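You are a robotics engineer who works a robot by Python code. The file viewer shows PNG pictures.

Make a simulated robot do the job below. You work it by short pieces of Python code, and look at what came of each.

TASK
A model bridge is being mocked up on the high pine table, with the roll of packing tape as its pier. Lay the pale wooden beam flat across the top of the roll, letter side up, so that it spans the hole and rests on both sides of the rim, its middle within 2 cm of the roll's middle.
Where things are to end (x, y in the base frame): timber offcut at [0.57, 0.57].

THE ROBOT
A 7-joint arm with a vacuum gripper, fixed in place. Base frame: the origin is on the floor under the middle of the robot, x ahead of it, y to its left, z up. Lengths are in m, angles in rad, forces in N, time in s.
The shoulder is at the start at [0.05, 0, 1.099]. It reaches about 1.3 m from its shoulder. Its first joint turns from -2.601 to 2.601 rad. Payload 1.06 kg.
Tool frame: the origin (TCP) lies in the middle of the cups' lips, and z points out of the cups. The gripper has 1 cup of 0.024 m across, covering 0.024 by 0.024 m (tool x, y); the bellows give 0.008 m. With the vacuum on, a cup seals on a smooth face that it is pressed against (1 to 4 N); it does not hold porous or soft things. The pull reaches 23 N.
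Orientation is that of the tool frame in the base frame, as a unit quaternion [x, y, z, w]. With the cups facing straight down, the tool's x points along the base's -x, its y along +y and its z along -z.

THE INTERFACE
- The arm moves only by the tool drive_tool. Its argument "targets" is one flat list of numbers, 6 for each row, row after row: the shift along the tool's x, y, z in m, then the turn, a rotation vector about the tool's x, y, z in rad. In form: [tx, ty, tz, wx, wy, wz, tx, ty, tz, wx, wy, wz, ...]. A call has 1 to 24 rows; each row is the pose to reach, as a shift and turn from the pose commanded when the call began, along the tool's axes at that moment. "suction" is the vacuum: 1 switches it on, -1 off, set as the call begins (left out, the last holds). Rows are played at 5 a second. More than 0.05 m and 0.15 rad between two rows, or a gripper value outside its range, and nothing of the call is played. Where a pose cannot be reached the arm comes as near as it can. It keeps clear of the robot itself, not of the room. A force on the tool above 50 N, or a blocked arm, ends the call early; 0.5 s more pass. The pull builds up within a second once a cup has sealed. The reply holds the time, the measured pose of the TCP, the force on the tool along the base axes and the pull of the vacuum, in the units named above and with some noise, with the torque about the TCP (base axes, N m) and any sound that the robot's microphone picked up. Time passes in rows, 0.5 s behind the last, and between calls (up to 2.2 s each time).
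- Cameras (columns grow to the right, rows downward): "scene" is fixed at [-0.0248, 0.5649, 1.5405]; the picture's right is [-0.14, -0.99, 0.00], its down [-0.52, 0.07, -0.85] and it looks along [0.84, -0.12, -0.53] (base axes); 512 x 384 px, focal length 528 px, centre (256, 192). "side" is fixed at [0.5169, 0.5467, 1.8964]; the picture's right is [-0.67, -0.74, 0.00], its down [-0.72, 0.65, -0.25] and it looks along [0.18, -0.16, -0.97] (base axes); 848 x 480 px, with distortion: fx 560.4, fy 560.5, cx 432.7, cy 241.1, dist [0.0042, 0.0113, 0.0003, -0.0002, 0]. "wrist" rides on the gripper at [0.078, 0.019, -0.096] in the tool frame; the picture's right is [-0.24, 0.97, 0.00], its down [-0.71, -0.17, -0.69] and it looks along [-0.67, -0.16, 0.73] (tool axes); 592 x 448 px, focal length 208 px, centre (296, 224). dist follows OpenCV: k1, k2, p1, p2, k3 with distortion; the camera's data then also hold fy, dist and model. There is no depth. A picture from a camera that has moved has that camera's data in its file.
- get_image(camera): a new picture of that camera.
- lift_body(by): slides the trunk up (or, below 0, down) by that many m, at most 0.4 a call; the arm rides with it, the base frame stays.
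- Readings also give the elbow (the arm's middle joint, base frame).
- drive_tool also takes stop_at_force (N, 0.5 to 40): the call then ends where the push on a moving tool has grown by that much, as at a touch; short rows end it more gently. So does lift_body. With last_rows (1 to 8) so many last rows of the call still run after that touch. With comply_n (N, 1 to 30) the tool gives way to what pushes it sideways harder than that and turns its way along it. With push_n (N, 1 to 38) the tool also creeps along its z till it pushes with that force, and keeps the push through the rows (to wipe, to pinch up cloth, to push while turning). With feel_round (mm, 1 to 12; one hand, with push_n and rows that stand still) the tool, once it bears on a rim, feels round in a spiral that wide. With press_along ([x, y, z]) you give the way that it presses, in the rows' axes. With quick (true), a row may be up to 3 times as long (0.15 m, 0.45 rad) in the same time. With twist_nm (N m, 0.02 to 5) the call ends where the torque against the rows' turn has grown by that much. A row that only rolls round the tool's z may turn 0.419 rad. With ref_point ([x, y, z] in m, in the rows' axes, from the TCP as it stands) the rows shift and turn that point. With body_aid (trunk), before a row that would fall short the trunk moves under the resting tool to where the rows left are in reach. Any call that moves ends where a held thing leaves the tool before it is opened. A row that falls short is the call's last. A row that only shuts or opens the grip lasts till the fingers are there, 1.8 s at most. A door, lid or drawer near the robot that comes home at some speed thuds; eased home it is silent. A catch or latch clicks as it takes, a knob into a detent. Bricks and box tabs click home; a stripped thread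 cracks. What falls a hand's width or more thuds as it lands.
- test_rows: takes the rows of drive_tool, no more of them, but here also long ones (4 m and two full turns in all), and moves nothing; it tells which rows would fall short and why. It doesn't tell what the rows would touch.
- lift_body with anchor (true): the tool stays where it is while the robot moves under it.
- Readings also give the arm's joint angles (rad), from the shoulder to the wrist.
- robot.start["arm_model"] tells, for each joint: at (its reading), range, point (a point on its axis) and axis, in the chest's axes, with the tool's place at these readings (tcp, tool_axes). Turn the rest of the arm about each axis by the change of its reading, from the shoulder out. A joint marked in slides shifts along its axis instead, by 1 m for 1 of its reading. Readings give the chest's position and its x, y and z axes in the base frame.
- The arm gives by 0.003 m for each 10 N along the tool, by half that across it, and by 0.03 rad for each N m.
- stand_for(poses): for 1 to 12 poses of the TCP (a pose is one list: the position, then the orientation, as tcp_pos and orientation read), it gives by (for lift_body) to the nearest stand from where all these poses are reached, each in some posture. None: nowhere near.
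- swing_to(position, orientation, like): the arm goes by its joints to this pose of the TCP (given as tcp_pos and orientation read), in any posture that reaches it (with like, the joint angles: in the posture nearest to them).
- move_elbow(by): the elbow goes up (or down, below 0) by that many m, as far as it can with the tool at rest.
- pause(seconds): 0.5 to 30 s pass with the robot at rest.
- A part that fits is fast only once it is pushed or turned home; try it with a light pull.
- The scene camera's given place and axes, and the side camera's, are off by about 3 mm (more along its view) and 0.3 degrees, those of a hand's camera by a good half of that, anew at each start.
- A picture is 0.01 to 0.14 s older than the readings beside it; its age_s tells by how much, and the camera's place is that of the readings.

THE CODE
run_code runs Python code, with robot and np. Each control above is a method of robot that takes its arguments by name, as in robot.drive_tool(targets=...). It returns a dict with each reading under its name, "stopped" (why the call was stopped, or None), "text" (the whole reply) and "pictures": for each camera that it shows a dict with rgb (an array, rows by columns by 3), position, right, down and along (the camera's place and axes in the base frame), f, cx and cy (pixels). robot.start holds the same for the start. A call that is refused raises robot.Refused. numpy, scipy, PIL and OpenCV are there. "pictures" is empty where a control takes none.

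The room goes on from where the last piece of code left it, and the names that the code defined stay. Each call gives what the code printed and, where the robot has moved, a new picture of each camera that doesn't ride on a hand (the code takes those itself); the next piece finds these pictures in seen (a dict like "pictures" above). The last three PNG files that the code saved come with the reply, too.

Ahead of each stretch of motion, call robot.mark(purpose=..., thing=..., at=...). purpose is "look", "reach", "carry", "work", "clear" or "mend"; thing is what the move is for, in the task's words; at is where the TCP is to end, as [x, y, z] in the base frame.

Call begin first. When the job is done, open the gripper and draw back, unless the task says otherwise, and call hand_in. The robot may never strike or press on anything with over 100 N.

Request:
begin()

```text
The code runs in /workdir/runs/start0.
time: 0.0
tcp_pos: [0.8762, 0.3374, 1.2622]
orientation: [-0.001, 1.0, 0.0, 0.0]
contact_force: [-0.1, 0.4, 0.1]
ft_torque: [-0.01, -0.03, 0.0]
pull: 0.0
joint angles: [-0.387, 1.95, 0.26, 0.22, 0.0, -1.95, 0.387]
elbow: [0.7905, 0.3033, 1.4176]
trunk travel left (down, up): [-0.594, 0.116]
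chest position: [-0.0004, 0.0003, 1.1002]
chest axes: [[1.0, 0.0, 0.0], [0.0, 1.0, -0.0001], [0.0, 0.0001, 1.0]]
at 0 s; pictures: scene, side
```

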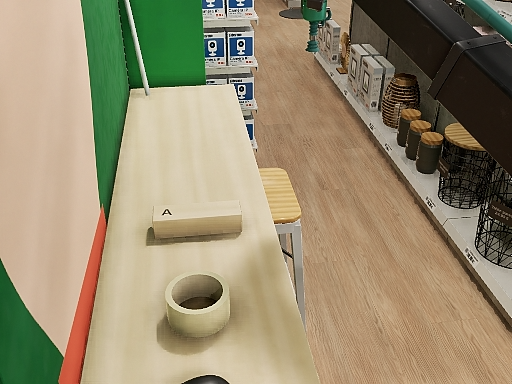

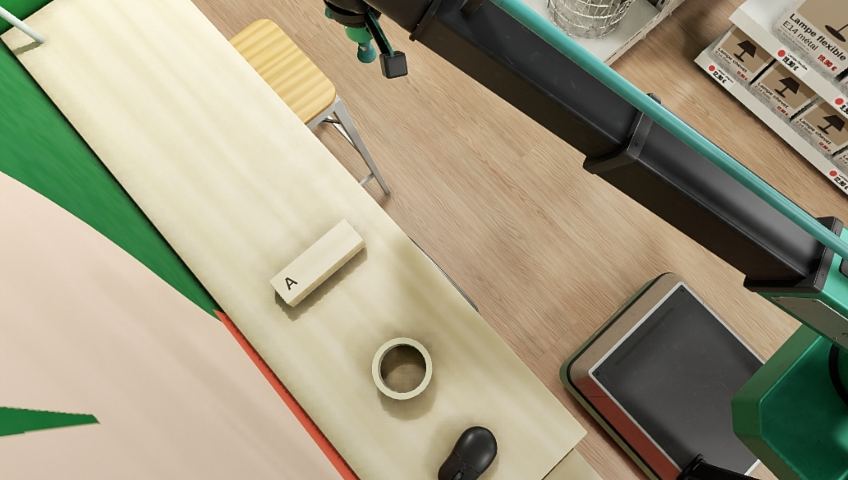

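```python
import numpy as np, cv2
from PIL import Image
s=robot.start
print({k:v for k,v in s.items() if k not in('pictures','text')})
for k,p in s['pictures'].items():
    print(k,{a:b for a,b in p.items() if a!='rgb'})
def crop(img,x0,y0,x1,y1,k,name):
    c=cv2.resize(img[y0:y1,x0:x1],None,fx=k,fy=k,interpolation=cv2.INTER_CUBIC)
    Image.fromarray(c).save(name)
P=s['pictures']
crop(P['scene']['rgb'],130,180,270,360,6,'a.png')
crop(P['side']['rgb'],250,200,450,420,5,'b.png')
w=robot.get_image(camera='wrist')
print(w.keys())
Image.fromarray(w['pictures']['wrist']['rgb']).save('c.png')
```

```text
{'stopped': None, 'time': 0.0, 'tcp_pos': [0.8762, 0.3374, 1.2622], 'orientation': [-0.001, 1.0, 0.0, 0.0], 'contact_force': [-0.1, 0.4, 0.1], 'ft_torque': [-0.01, -0.03, 0.0], 'pull': 0.0, 'joint angles': [-0.387, 1.95, 0.26, 0.22, 0.0, -1.95, 0.387], 'elbow': [0.7905, 0.3033, 1.4176], 'trunk travel left (down, up)': [-0.594, 0.116], 'chest position': [-0.0004, 0.0003, 1.1002], 'chest axes': [[1.0, 0.0, 0.0], [0.0, 1.0, -0.0001], [0.0, 0.0001, 1.0]], 'arm_model': {'at': [-0.38781, 1.95041, 0.2604, 0.22078, 0.0, -1.95041, 0.38764], 'range': [[-2.56563, 2.56563], [0.66323, 2.40855], [0.0, 0.31416], [0.0, 0.31416], [-2.86234, 2.86234], [-2.00713, 2.00713], [-3.00197, 3.00197]], 'point': [[0.05, -0.0001, -0.1299], [0.05, -0.0001, 0.0001], [0.5835, 0.2178, 0.23], [0.7905, 0.3023, 0.3192], [0.7905, 0.3023, 0.3192], [0.8765, 0.3374, 0.3563], [0.8765, 0.3374, 0.2913]], 'axis': [[0.0, 0.0001, -1.0], [0.3781, -0.9258, -0.0001], [0.8599, 0.3511, 0.3706], [0.8599, 0.3511, 0.3706], [0.8599, 0.3511, 0.3706], [0.3781, -0.9258, -0.0001], [0.0, 0.0001, -1.0]], 'slides': [False, False, True, True, False, False, False], 'tcp': [0.8765, 0.3374, 0.1633], 'tool_axes': [[-1.0, 0.0, 0.0], [0.0, 1.0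, 0.0001], [0.0, 0.0001, -1.0]]}}
scene {'position': array([-0.0248,  0.5649,  1.5405]), 'right': array([-0.1365, -0.9906,  0.    ]), 'down': array([-0.5233,  0.0721, -0.8491]), 'along': array([ 0.8411, -0.1159, -0.5283]), 'f': 527.5, 'cx': 256.0, 'cy': 192.0, 'age_s': 0.023}
wrist {'position': array([0.7985, 0.3554, 1.3592]), 'right': array([ 2.358e-01,  9.718e-01, -9.000e-04]), 'down': array([ 0.7078, -0.1712,  0.6853]), 'along': array([ 0.6659, -0.1623, -0.7282]), 'f': 207.5, 'cx': 296.0, 'cy': 224.0, 'age_s': 0.054}
side {'position': array([0.5169, 0.5467, 1.8964]), 'right': array([-0.6688, -0.7434,  0.    ]), 'down': array([-0.7207,  0.6484, -0.2453]), 'along': array([ 0.1823, -0.1641, -0.9695]), 'f': 560.4, 'cx': 432.7, 'cy': 241.1, 'fy': 560.5, 'dist': array([ 0.0042,  0.0113,  0.0003, -0.0002,  0.    ]), 'model': 'radial', 'age_s': 0.053}
dict_keys(['stopped', 'text', 'taken', 'pictures'])
at 0 s; pictures: a.png, b.png, c.png
```

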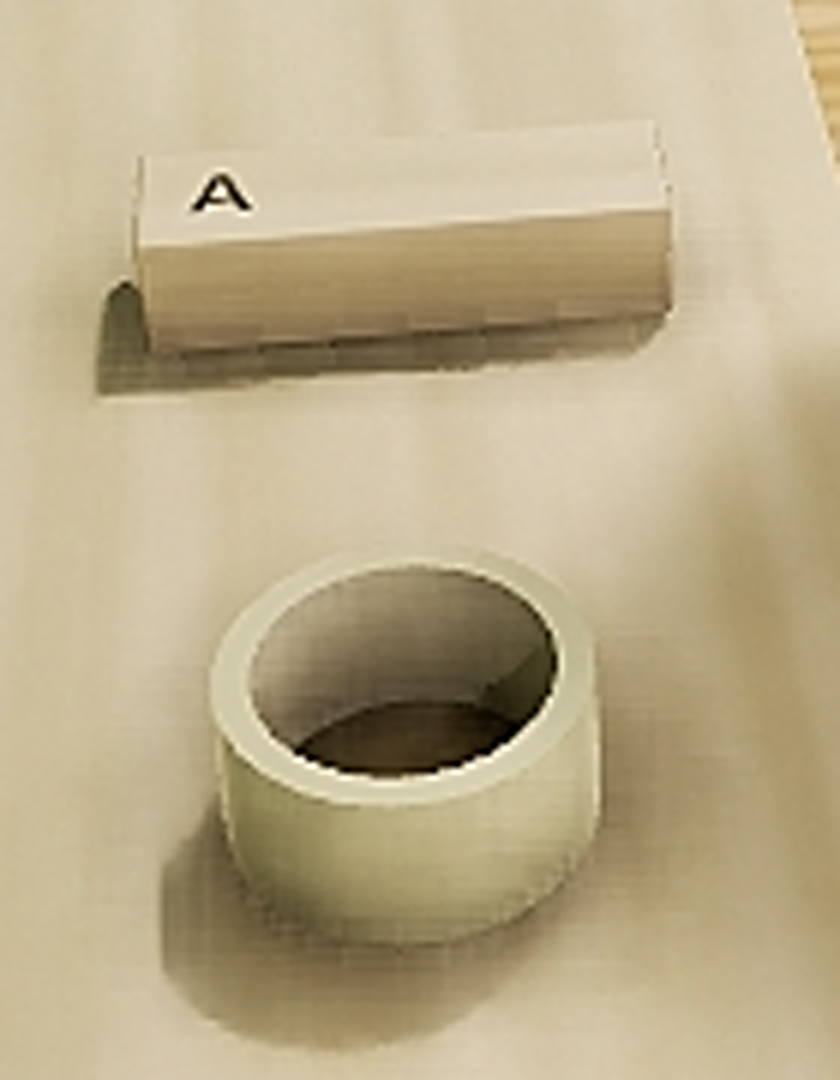

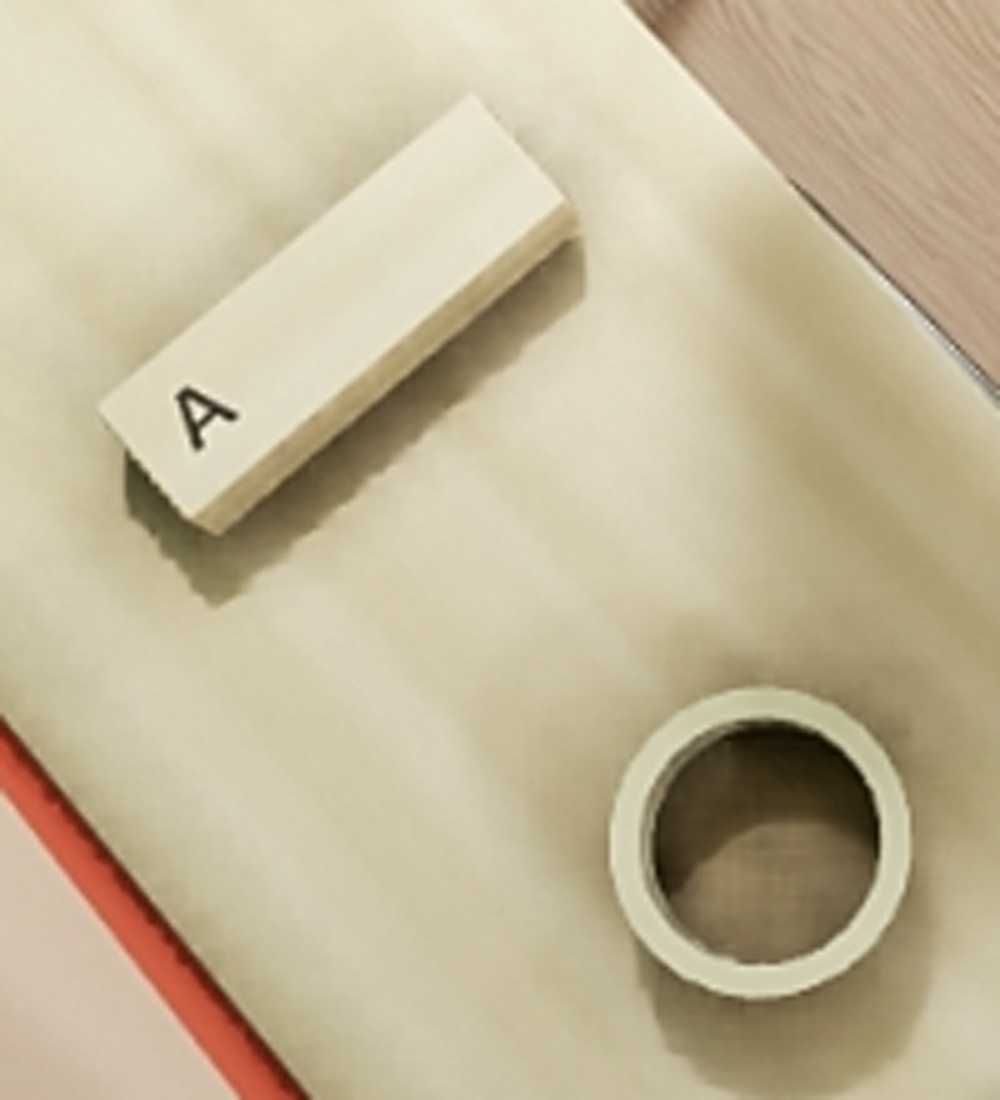

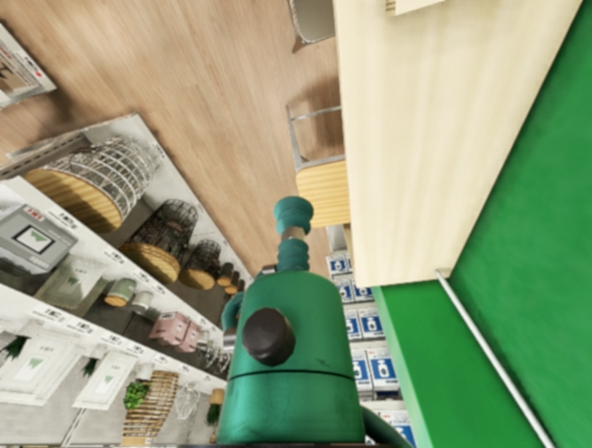

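```python
def ray(c,u,v):
    fy=c.get('fy',c['f'])
    if 'dist' in c:
        K=np.array([[c['f'],0,c['cx']],[0,fy,c['cy']],[0,0,1]])
        x,y=cv2.undistortPoints(np.array([[[u,v]]],float),K,np.array(c['dist']))[0,0]
    else: x,y=(u-c['cx'])/c['f'],(v-c['cy'])/fy
    d=x*c['right']+y*c['down']+c['along']
    return np.array(c['position']),d/np.linalg.norm(d)
def proj(c,X):
    X=np.atleast_2d(X)-c['position']
    Pc=np.stack([X@c['right'],X@c['down'],X@c['along']],1)
    K=np.array([[c['f'],0,c['cx']],[0,c.get('fy',c['f']),c['cy']],[0,0,1]])
    return cv2.projectPoints(Pc,np.zeros(3),np.zeros(3),K,np.array(c.get('dist',np.zeros(5)),float))[0][:,0]
def tri(*rs):
    A=np.zeros((3,3));b=np.zeros(3)
    for o,d in rs:
        M=np.eye(3)-np.outer(d,d);A+=M;b+=M@o
    X=np.linalg.solve(A,b)
    return X,[np.linalg.norm(np.cross(X-o,d)) for o,d in rs]
def onz(r,z):
    o,d=r;return o+d*(z-o[2])/d[2]
sc=lambda x,y:ray(P['scene'],130+(x+.5)/6-.5,180+(y+.5)/6-.5)
sd=lambda x,y:ray(P['side'],250+(x+.5)/5-.5,200+(y+.5)/5-.5)
np.set_printoptions(precision=4,suppress=True)
pairs={'farL':((143,156),(98,408)),'farR':((655,120),(472,94)),'nearR':((670,208),(568,200)),'nearL':((138,247),(192,519)),'botL':((150,353),(216,535)),'botR':((673,310),(581,226)),'A':((222,194),(203,414)),'roll':((405,676),(760,842))}
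T={}
for k,(a,b) in pairs.items():
    T[k],e=tri(sc(*a),sd(*b));print(k,T[k],np.array(e))
for n in ['scene','side']:
    Image.fromarray(cv2.resize(P[n]['rgb'],None,fx=2,fy=2,interpolation=cv2.INTER_CUBIC)).save(n+'.png')
```

```text
farL [0.8124 0.6392 1.0011] [0.0027 0.0027]
farR [0.8135 0.4806 0.9999] [0.0018 0.0018]
nearR [0.7643 0.4809 0.9995] [0.0024 0.0024]
nearL [0.7639 0.6393 1.0004] [0.0029 0.0029]
botL [0.7655 0.6403 0.9601] [0.0025 0.0025]
botR [0.765  0.4805 0.9609] [0.0023 0.0023]
A [0.7882 0.6151 1.0009] [0.0025 0.0025]
roll [0.566  0.5695 1.0021] [0.002 0.002]
at 0 s; pictures: scene.png, side.png
```

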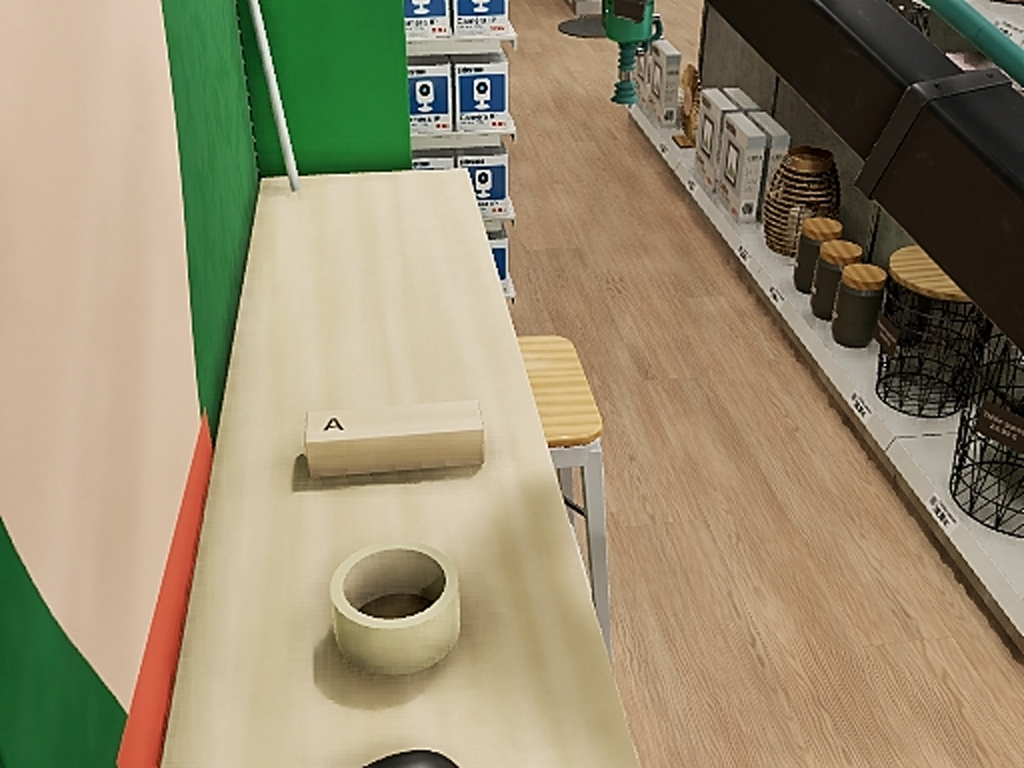

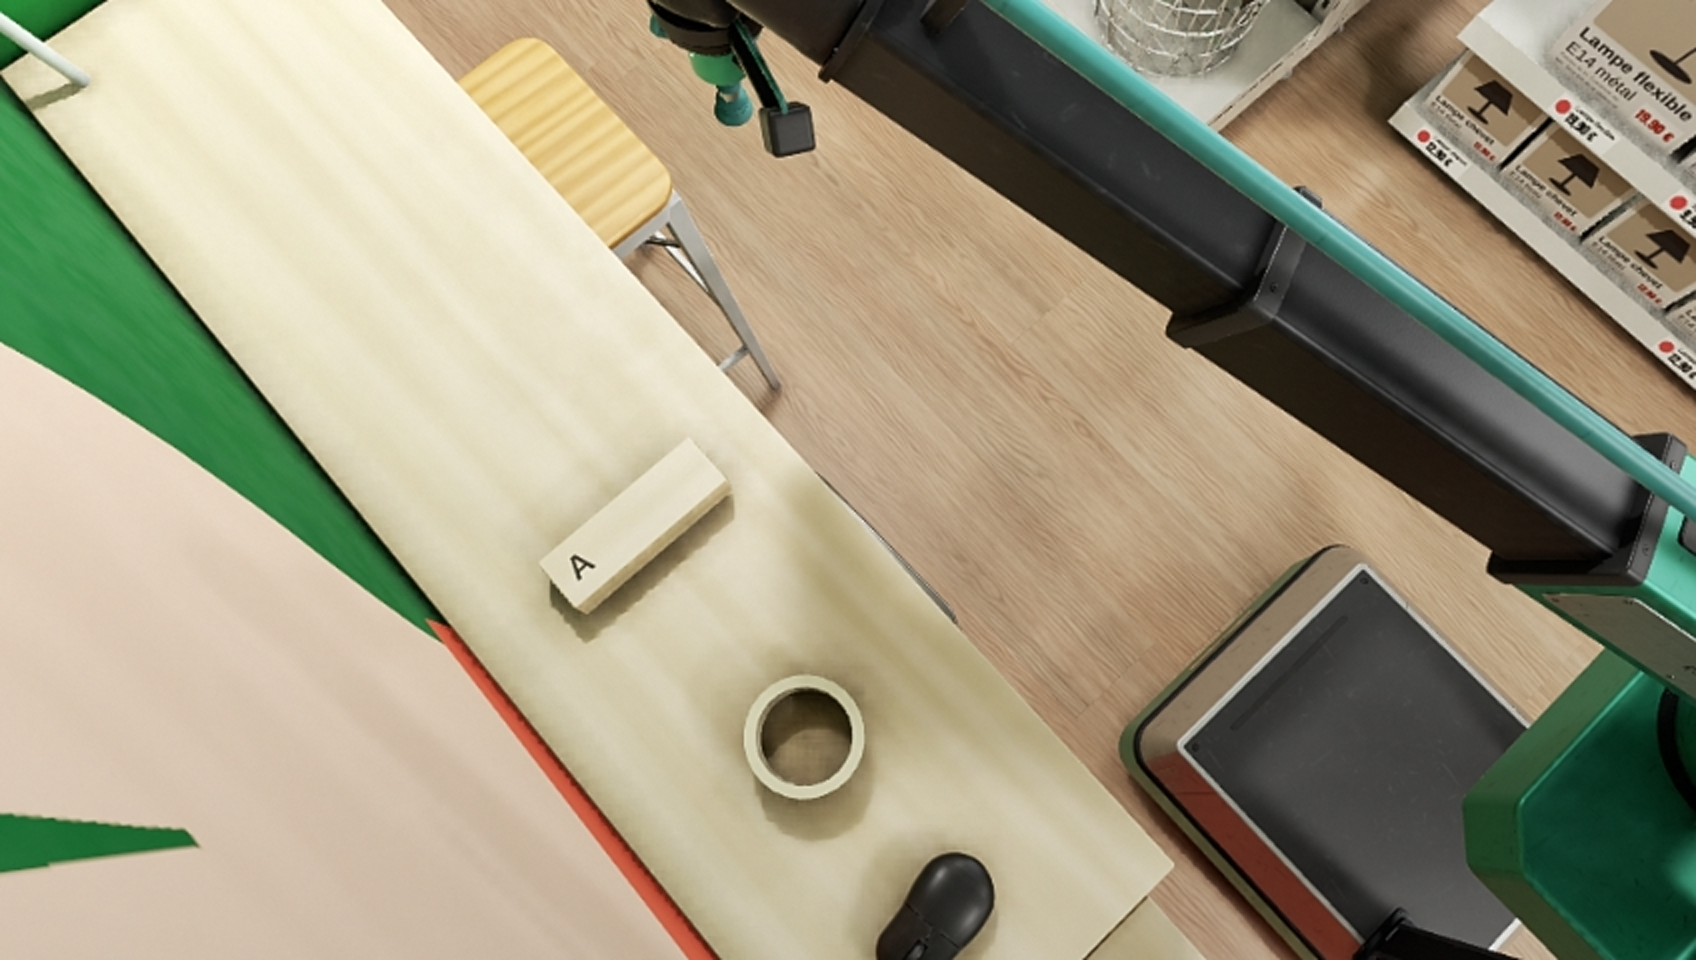

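```python
from scipy.optimize import least_squares
S2=lambda n,x,y:ray(P[n],(x+.5)/2-.5,(y+.5)/2-.5)
print('pole',tri(S2('scene',296,189),S2('side',86,83)))
print('corner',tri(S2('scene',260,178),S2('side',2,72)))
print('cup',tri(S2('scene',624,101),S2('side',733,112)), proj(P['scene'],s['tcp_pos'])*2,proj(P['side'],s['tcp_pos'])*2)
outer_sc=[(209,690),(400,806),(597,660),(420,545),(280,775),(540,760),(270,592)]
inner_sc=[(249,680),(395,777),(559,662),(415,565),(295,752),(520,728)]
outer_sd=[(609,845),(760,998),(912,840),(762,686)]
inner_sd=[(642,845),(760,965),(880,840),(762,719)]
def res(p):
    r=[]
    for f,pts,R in((sc,outer_sc,p[3]),(sc,inner_sc,p[4]),(sd,outer_sd,p[3]),(sd,inner_sd,p[4])):
        for q in pts: r.append(np.linalg.norm(onz(f(*q),p[2])[:2]-p[:2])-R)
    return r
o=least_squares(res,[.57,.57,1,.05,.04]);print(o.x,o.fun)
roll=o.x
for z in (0.94,.945,.95,.955,.96):
    print(z,[round(np.linalg.norm(onz(sc(*q),z)[:2]-roll[:2]),4) for q in[(415,945),(300,925),(550,895)]])
W=w['pictures']['wrist']
crop(W['rgb'],360,0,480,60,8,'c.png')
print(proj(W,np.array([T['farR'],T['farL'],T['nearR'],T['farR']-[0,0,.04]])))
crop(P['scene']['rgb'],140,190,260,255,10,'a.png')
crop(P['side']['rgb'],260,210,380,330,9,'b.png')
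```

```text
pole (array([1.4625, 0.6758, 0.9692]), [np.float64(0.003095728097454862), np.float64(0.0030957280974552503)])
corner (array([1.5292, 0.7302, 0.9636]), [np.float64(0.00520803948436603), np.float64(0.0052080394843660146)])
cup (array([0.8739, 0.3407, 1.2619]), [np.float64(0.0012860949220215917), np.float64(0.0012860949220216645)]) [[627.9824  98.9676]] [[732.4615 107.0282]]
[0.5661 0.5696 1.005  0.047  0.0374] [ 0.0025  0.0005 -0.0015 -0.0013 -0.0005 -0.0005  0.0004  0.0024  0.0005
 -0.0013  0.0005  0.0014 -0.0022 -0.0019 -0.0016  0.0019  0.0021 -0.0026
 -0.0018  0.0016  0.0014]
0.94 [np.float64(0.03), np.float64(0.0378), np.float64(0.0351)]
0.945 [np.float64(0.0346), np.float64(0.0402), np.float64(0.0376)]
0.95 [np.float64(0.0393), np.float64(0.043), np.float64(0.0404)]
0.955 [np.float64(0.0439), np.float64(0.0461), np.float64(0.0436)]
0.96 [np.float64(0.0486), np.float64(0.0494), np.float64(0.0471)]
[[399.6277  11.7242]
 [554.8742 -39.28  ]
 [404.3069 -53.0755]
 [388.8906  13.49  ]]
at 0 s; pictures: c.png, a.png, b.png
```

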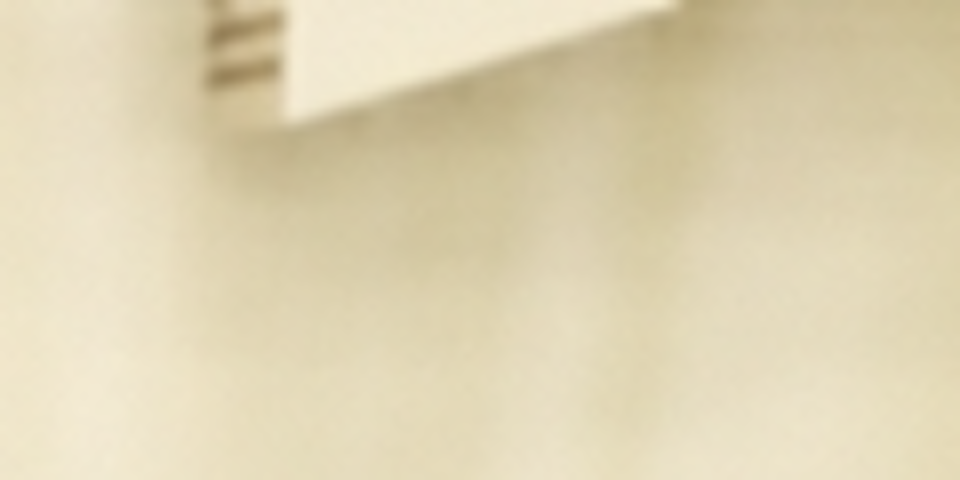

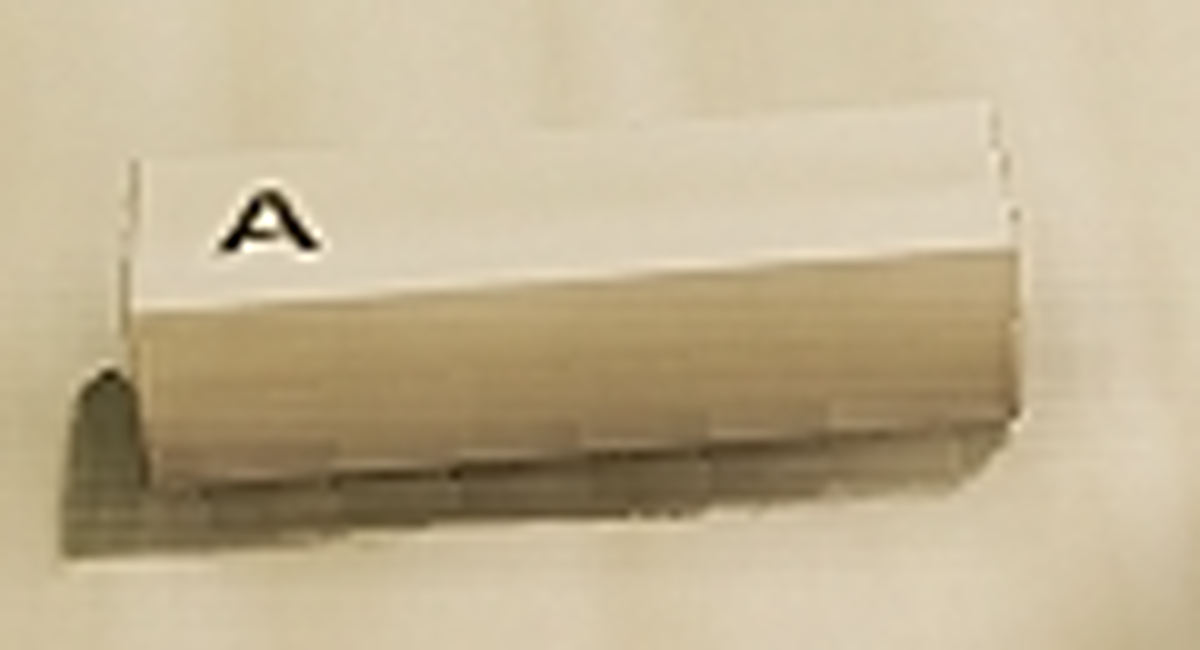

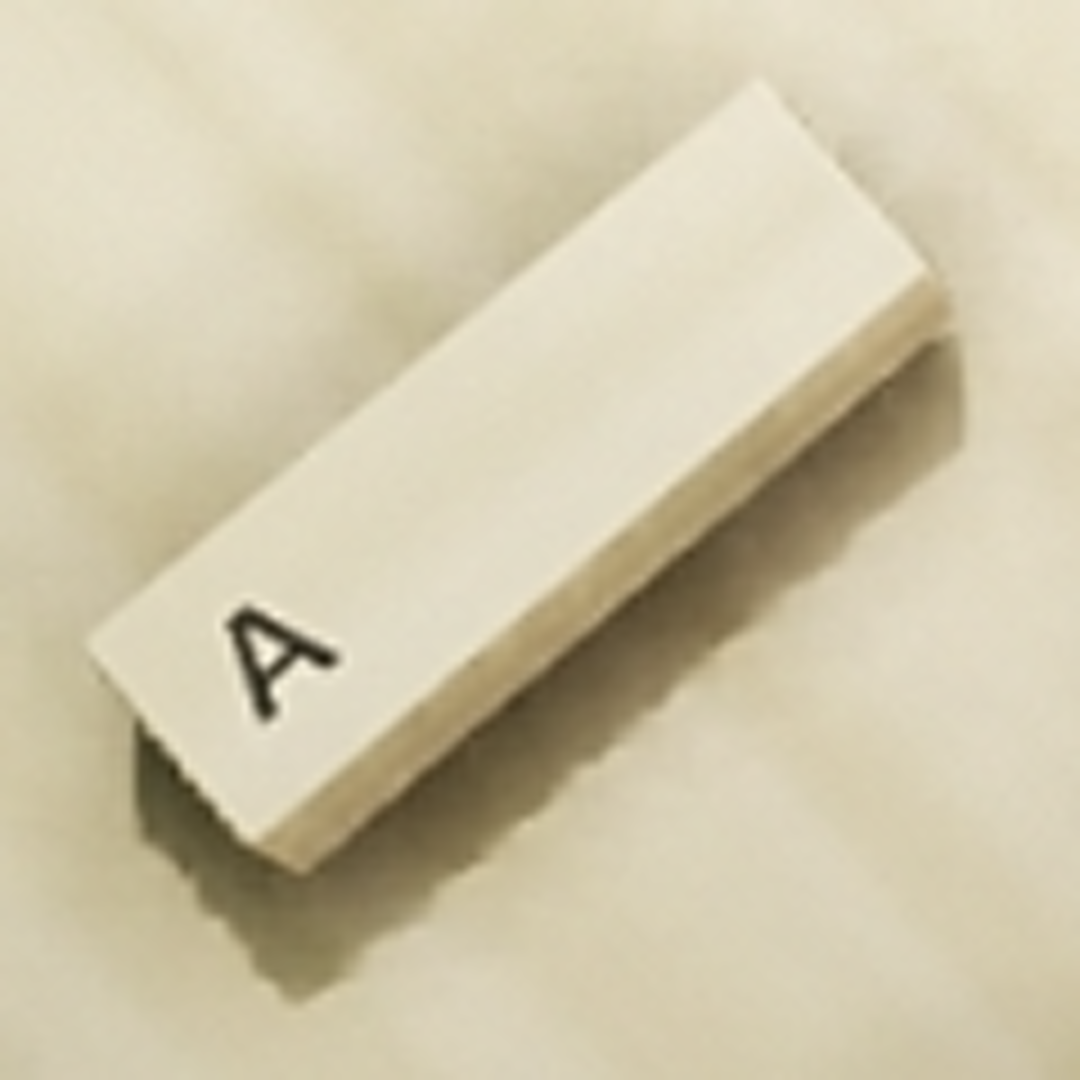

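```python
from scipy.spatial.transform import Rotation as Rot
print(onz(ray(W,395.5,15),1.0))
Rd=np.diag([-1.,1,-1])
def rows(pts,p0):
    return [float(x) for p in pts for x in list(Rd.T@(np.array(p)-p0))+[0,0,0]]
def bez(ctrl,n):
    ctrl=np.array(ctrl,float)
    u=np.linspace(0,1,400)[:,None]
    C=(1-u)**3*ctrl[0]+3*(1-u)**2*u*ctrl[1]+3*(1-u)*u**2*ctrl[2]+u**3*ctrl[3]
    L=np.r_[0,np.cumsum(np.linalg.norm(np.diff(C,axis=0),axis=1))]
    t=np.arange(1,n+1)/n; sL=(3*t**2-2*t**3)*L[-1]
    return np.stack([np.interp(sL,L,C[:,i]) for i in range(3)],1)
p0=np.array(s['tcp_pos'])
hov=np.array([0.790,0.557,1.035])
pts=bez([p0,p0+[-.04,.11,-.04],hov+[0,0,.11],hov],13)
print(np.linalg.norm(np.diff(np.vstack([p0,pts]),axis=0),axis=1))
t=robot.test_rows(targets=rows(list(pts)+[[.79,.557,.995],[.79,.557,1.09],[.568,.568,1.09],[.568,.568,1.04],[.568,.568,1.17]],p0))
print(t['text'])
```

```text
[0.8152 0.4759 1.    ]
[0.0059 0.0163 0.0249 0.0316 0.0363 0.0392 0.0401 0.0391 0.0363 0.0315
 0.0249 0.0163 0.0059]
every row is in reach
at 0 s; pictures: scene, side
```

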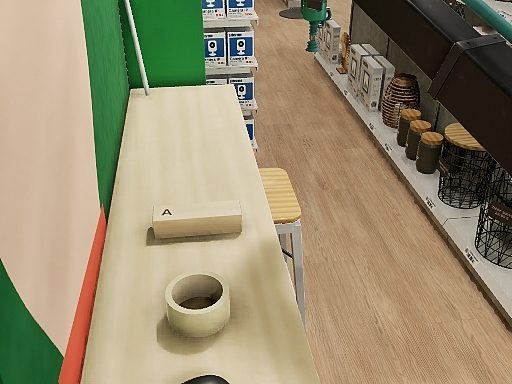

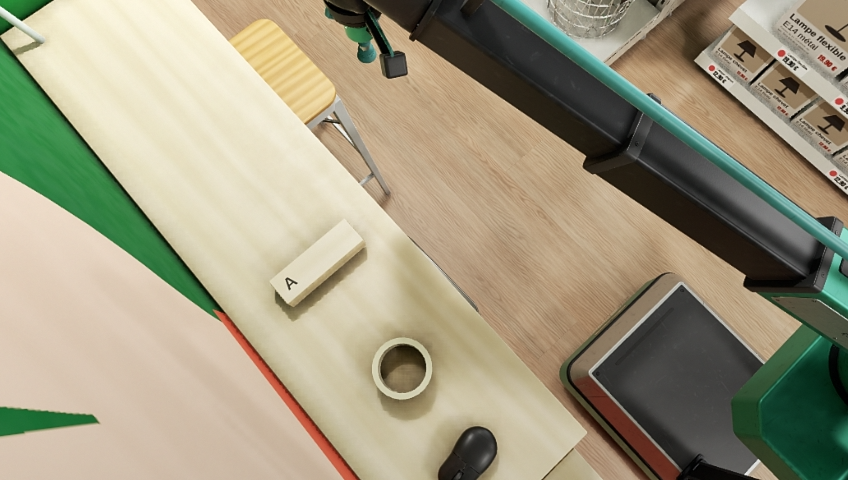

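```python
robot.mark(purpose='reach',thing='pale wooden beam',at=[0.790,0.557,1.0])
r=robot.drive_tool(targets=rows(pts,p0));print(r['text'])
cmd=hov.copy()
W=robot.get_image(camera='wrist')['pictures']['wrist']
crop(W['rgb'],0,0,592,448,2,'c.png')
print({a:b for a,b in W.items() if a!='rgb'})
```

```text
time: 3.0
tcp_pos: [0.7896, 0.5587, 1.034]
orientation: [-0.001, 1.0, 0.0, 0.0]
contact_force: [1.0, -0.3, 0.3]
ft_torque: [-0.03, 0.0, 0.03]
pull: 0.1
joint angles: [-0.646, 1.707, 0.246, 0.209, 0.0, -1.709, 0.646]
elbow: [0.7109, 0.501, 1.2124]
joints allow a turn about the tool's z of: [2.269, -3.665]
trunk travel left (down, up): [-0.594, 0.116]
chest position: [-0.0004, 0.0003, 1.1003]
chest axes: [[1.0, 0.0, 0.0], [0.0, 1.0, -0.0001], [0.0, 0.0001, 1.0]]
{'position': array([0.7134, 0.5764, 1.1308]), 'right': array([ 0.2354,  0.972 , -0.0001]), 'down': array([ 0.708 , -0.1713,  0.6852]), 'along': array([ 0.6659, -0.1613, -0.7284]), 'f': 207.5, 'cx': 296.0, 'cy': 224.0, 'age_s': 0.029}
at 3 s; pictures: scene, side, c.png
```

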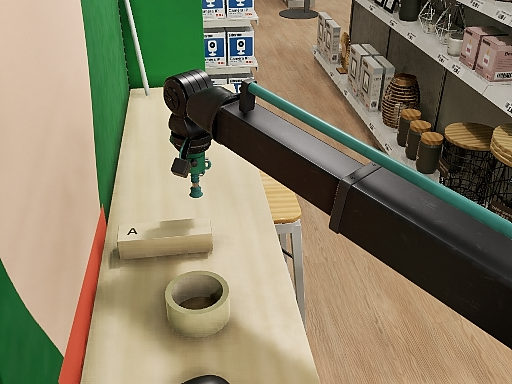

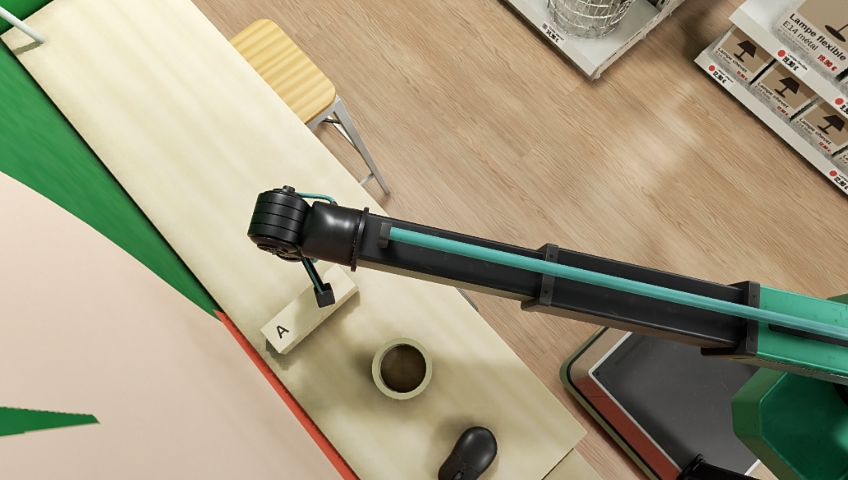

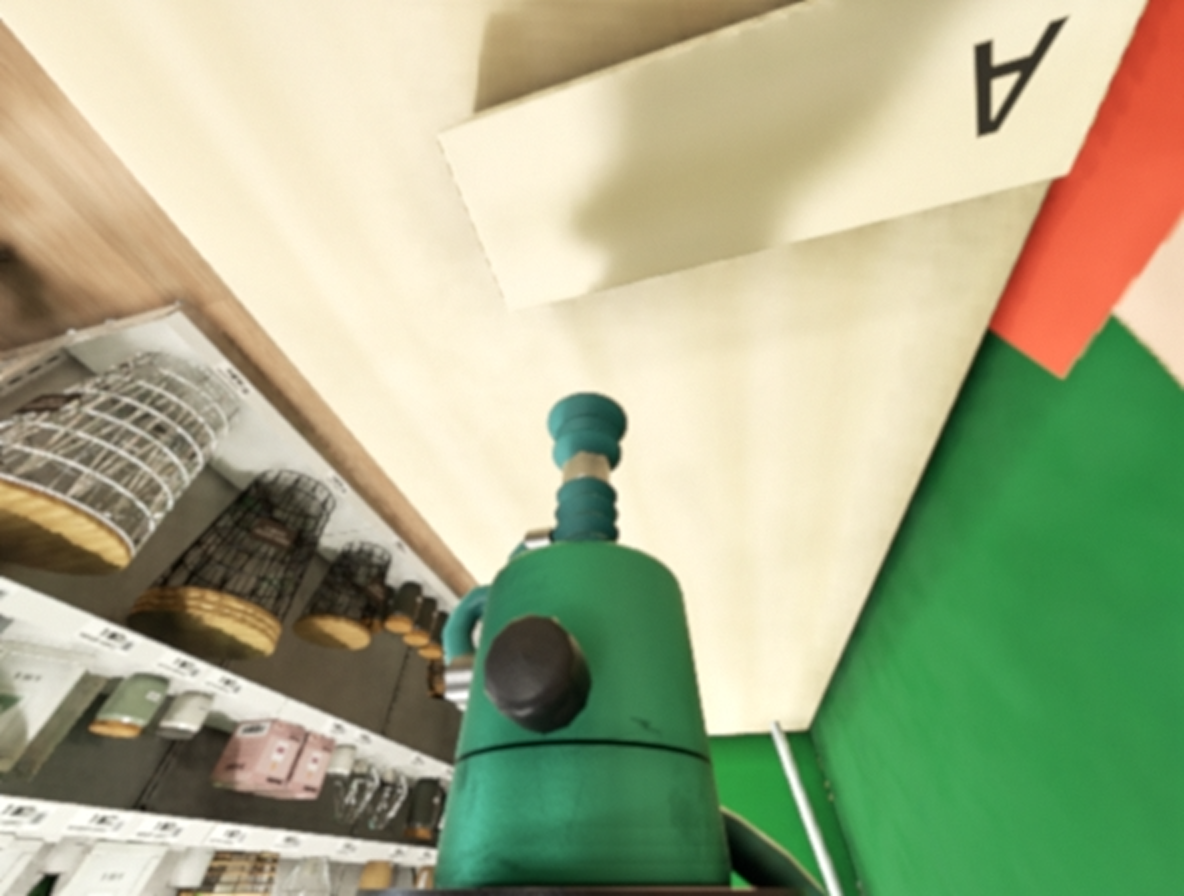

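```python
Q={n:robot.get_image(camera=n)['pictures'][n] for n in('scene','side','wrist')}
for n in('scene','side'):
    d=cv2.GaussianBlur(Q[n]['rgb'].astype(float)-seen[n]['rgb'],(5,5),0);print(n,np.abs(d).max())
crop(Q['scene']['rgb'],105,175,245,350,6,'a.png')
crop(Q['side']['rgb'],245,245,445,410,6,'b.png')
crop(Q['wrist']['rgb'],200,0,592,240,3,'c.png')
print({a:b for a,b in Q['wrist'].items() if a!='rgb'})
```

```text
scene 1.99609375
side 2.28125
{'position': array([0.7134, 0.5764, 1.1308]), 'right': array([ 0.2354,  0.972 , -0.0001]), 'down': array([ 0.708 , -0.1713,  0.6852]), 'along': array([ 0.6659, -0.1613, -0.7284]), 'f': 207.5, 'cx': 296.0, 'cy': 224.0, 'age_s': 0.029}
at 3 s; pictures: a.png, b.png, c.png
```

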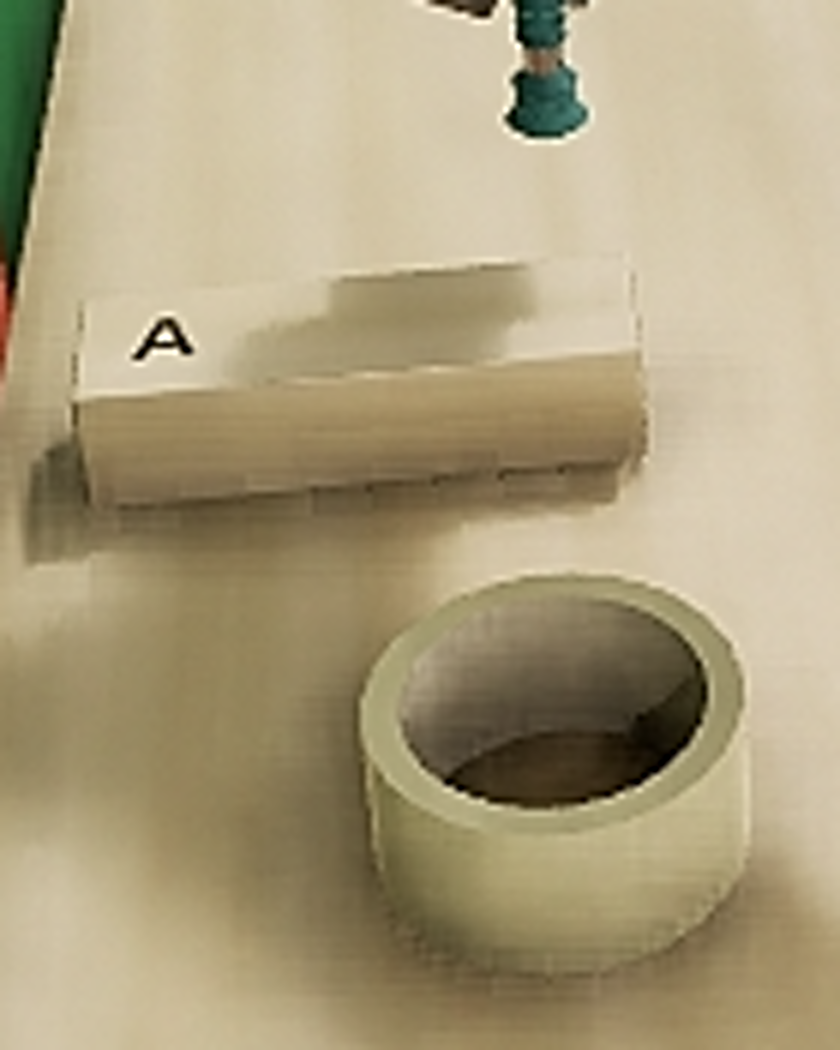

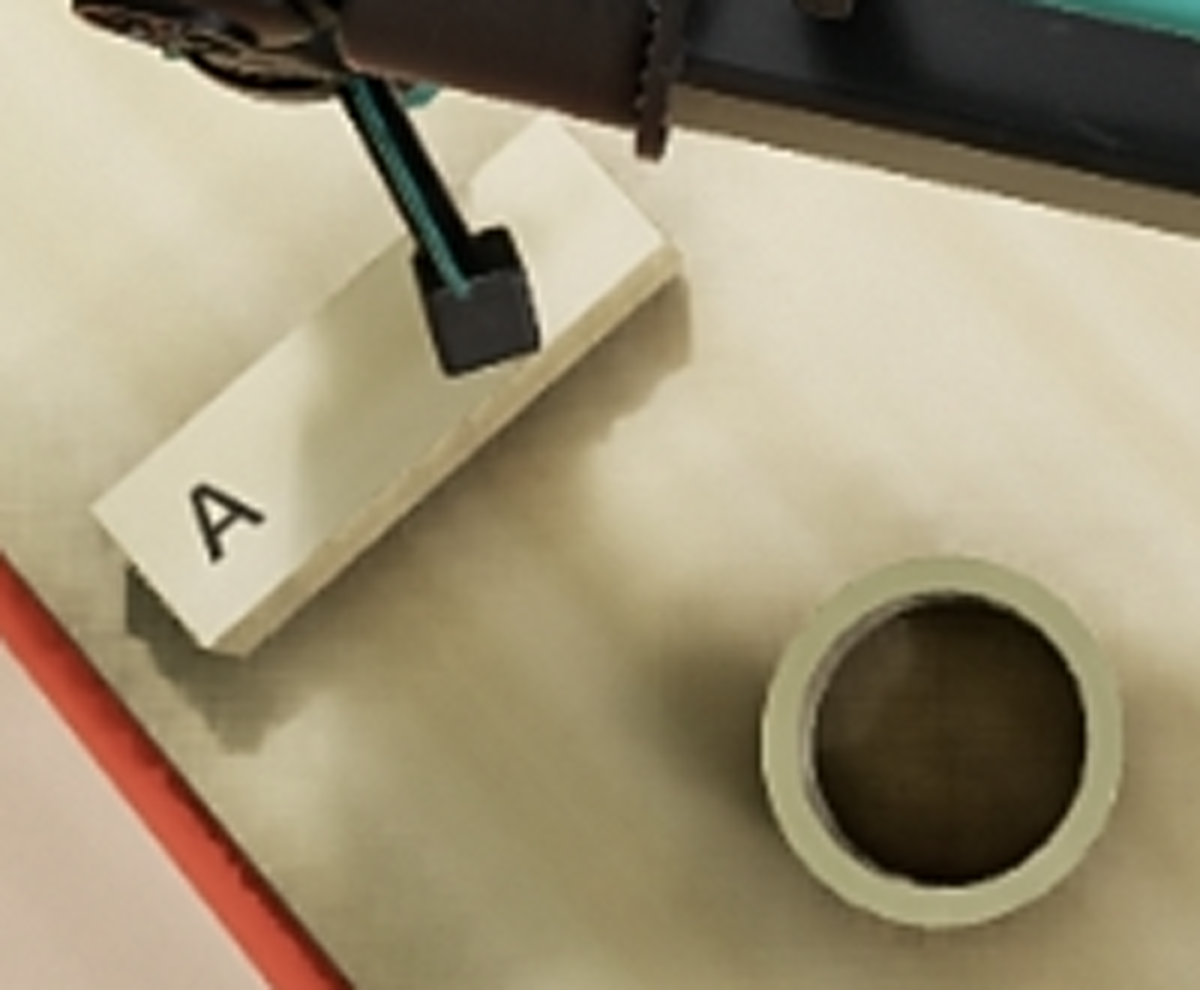

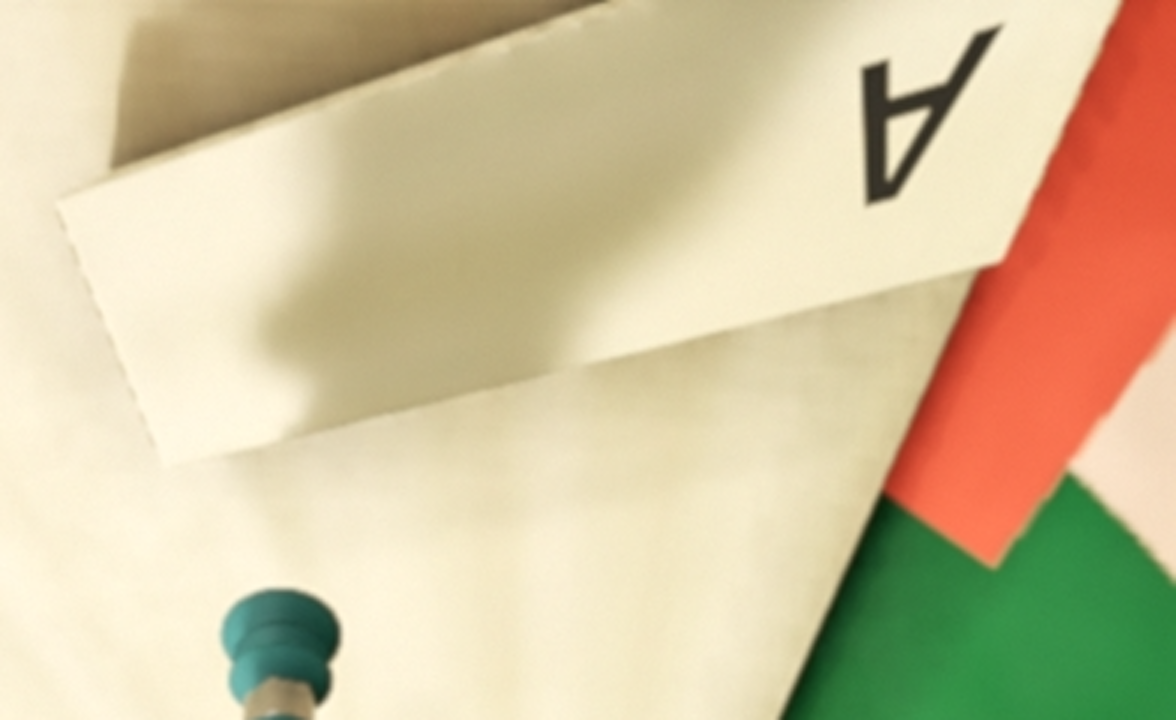

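```python
def R_(c,x0,y0,k): return lambda x,y:ray(c,x0+(x+.5)/k-.5,y0+(y+.5)/k-.5)
a=R_(Q['scene'],105,175,6);b=R_(Q['side'],245,245,6);c=R_(Q['wrist'],200,0,3)
pairs={'farL':((86,300),(91,508),(1003,262)),'farR':((629,253),(550,112),(163,467)),'nearR':((641,350),(666,240),(57,202)),'nearL':((77,402),(205,648),None)}
T2={};TW={}
for k,(u,v,ww) in pairs.items():
    T2[k],e=tri(a(*u),b(*v));print(k,T2[k],np.array(e))
    if ww: TW[k]=onz(c(*ww),1.0);print('   wrist',TW[k],tri(a(*u),b(*v),c(*ww))[0])
print(np.mean(list(T2.values()),0),(TW['farL']+TW['nearR'])/2,np.linalg.norm(TW['farL']-TW['farR']))
print('cup wrist',onz(c(281,635),1.034),'scene',onz(a(546,120),1.034),r['tcp_pos'])
print('roll',tri(a(553,703),b(942,742)))
```

```text
farL [0.7619 0.6981 0.9991] [0.0028 0.0028]
   wrist [0.7653 0.6945 1.    ] [0.7648 0.6983 0.9965]
farR [0.7631 0.5391 1.0003] [0.002 0.002]
   wrist [0.766  0.5351 1.    ] [0.7635 0.538  1.0014]
nearR [0.7152 0.5384 0.999 ] [0.0022 0.0022]
   wrist [0.7179 0.5351 1.    ] [0.7164 0.5373 0.9989]
nearL [0.7132 0.6976 0.9981] [0.002 0.002]
[0.7384 0.6183 0.9991] [0.7416 0.6148 1.    ] 0.15941707304801414
cup wrist [0.7913 0.5559 1.034 ] scene [0.7877 0.5629 1.034 ] [0.7896, 0.5587, 1.034]
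roll (array([0.5657, 0.5698, 1.0034]), [np.float64(0.00208110395059197), np.float64(0.002081103950591737)])
at 3 s; pictures: none, as the robot has not moved
```

```python
robot.mark(purpose='reach',thing='pale wooden beam',at=[0.7405,0.616,0.998])
hov=np.array([0.7405,0.6155,1.013])
pts=bez([cmd,cmd+[-.025,.03,0],hov+[0.005,-0.006,.02],hov],5)
r=robot.drive_tool(targets=rows(pts,cmd));print(r['text']);cmd=hov.copy()
W=robot.get_image(camera='wrist')['pictures']['wrist']
im=cv2.resize(W['rgb'],None,fx=2,fy=2,interpolation=cv2.INTER_CUBIC)
cs=np.array([[.7405+i*.0245,.616+j*.08,1.0] for i,j in((1,1),(1,-1),(-1,-1),(-1,1),(0,0))])
for u in proj(W,cs): cv2.circle(im,tuple(int(x) for x in (u+.5)*2),4,(255,0,0),1)
Image.fromarray(im).save('c.png')
```

```text
time: 4.5
tcp_pos: [0.7403, 0.6158, 1.0134]
orientation: [-0.001, 1.0, 0.0, 0.0]
contact_force: [-0.4, 0.3, -0.9]
ft_torque: [0.05, -0.03, 0.0]
pull: 0.0
joint angles: [-0.73, 1.686, 0.244, 0.208, 0.0, -1.686, 0.73]
elbow: [0.6669, 0.5507, 1.1928]
joints allow a turn about the tool's z of: [2.269, -3.665]
trunk travel left (down, up): [-0.594, 0.116]
chest position: [-0.0004, 0.0004, 1.1003]
chest axes: [[1.0, 0.0, 0.0], [0.0, 1.0, -0.0002], [0.0, 0.0002, 1.0]]
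at 5 s; pictures: scene, side, c.png
```

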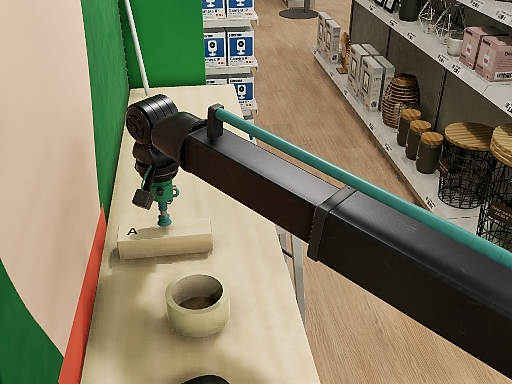

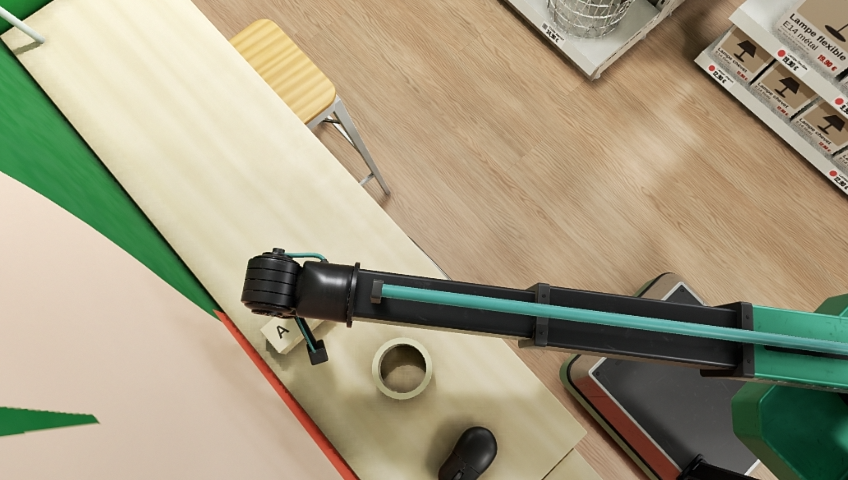

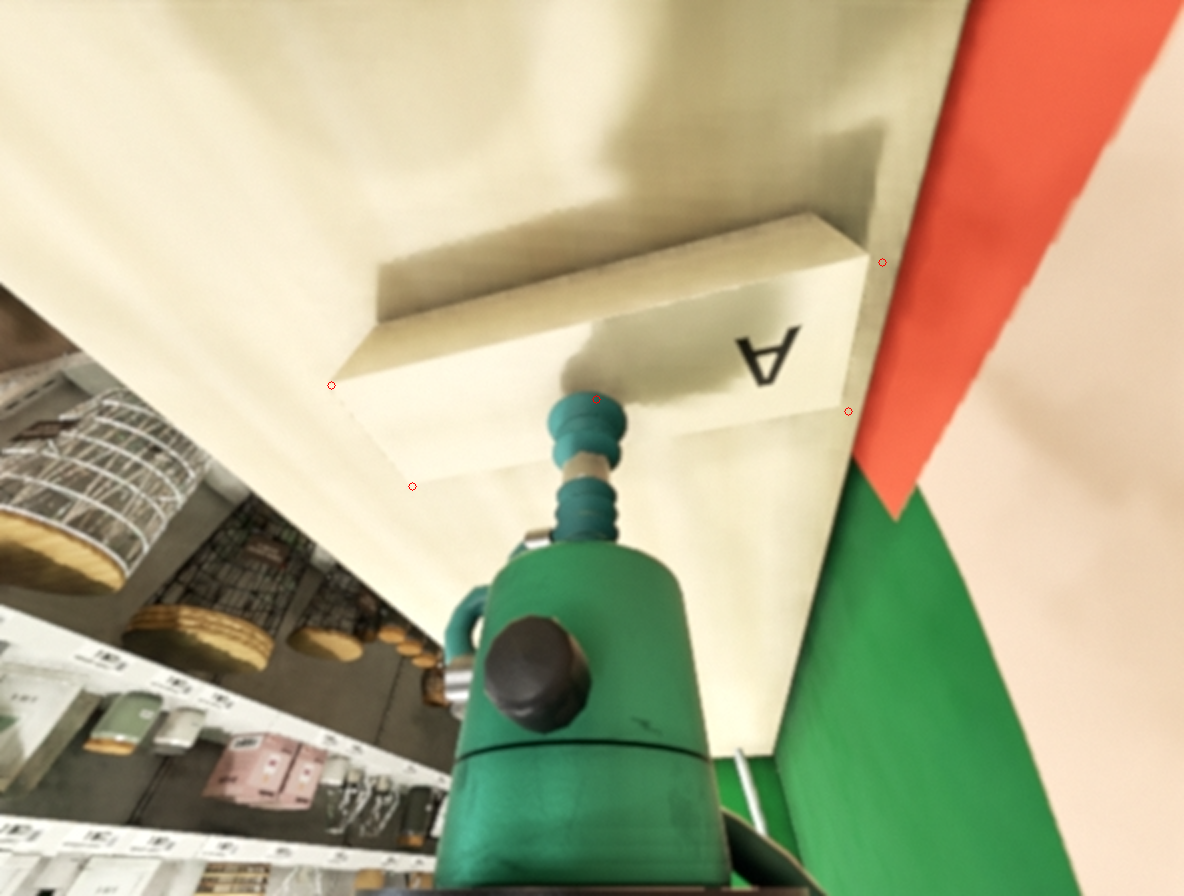

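```python
pts=[cmd-[0,0,d] for d in (.005,.010,.013,.016,.019,.022,.025)]
r=robot.drive_tool(targets=rows(pts,cmd),suction=1,stop_at_force=3);print(r['text'])
W=robot.get_image(camera='wrist')['pictures']['wrist'];Wg=W
crop(W['rgb'],0,0,592,448,2,'c.png')
```

```text
time: 5.8
tcp_pos: [0.7398, 0.6143, 1.0034]
orientation: [-0.001, 1.0, -0.001, 0.0]
contact_force: [0.2, 0.3, -1.7]
ft_torque: [-0.01, -0.01, 0.01]
pull: 22.6
joint angles: [-0.728, 1.674, 0.243, 0.208, -0.002, -1.674, 0.728]
elbow: [0.6655, 0.5523, 1.1817]
joints allow a turn about the tool's z of: [2.269, -3.665]
trunk travel left (down, up): [-0.594, 0.116]
chest position: [-0.0004, 0.0003, 1.1002]
chest axes: [[1.0, 0.0, 0.0], [0.0, 1.0, -0.0001], [0.0, 0.0001, 1.0]]
stopped in row 4: the force on the tool changed by as much as was asked; the commanded pose now lies on the row's line, as far along as the tool got
at 6 s; pictures: scene, side, c.png
```

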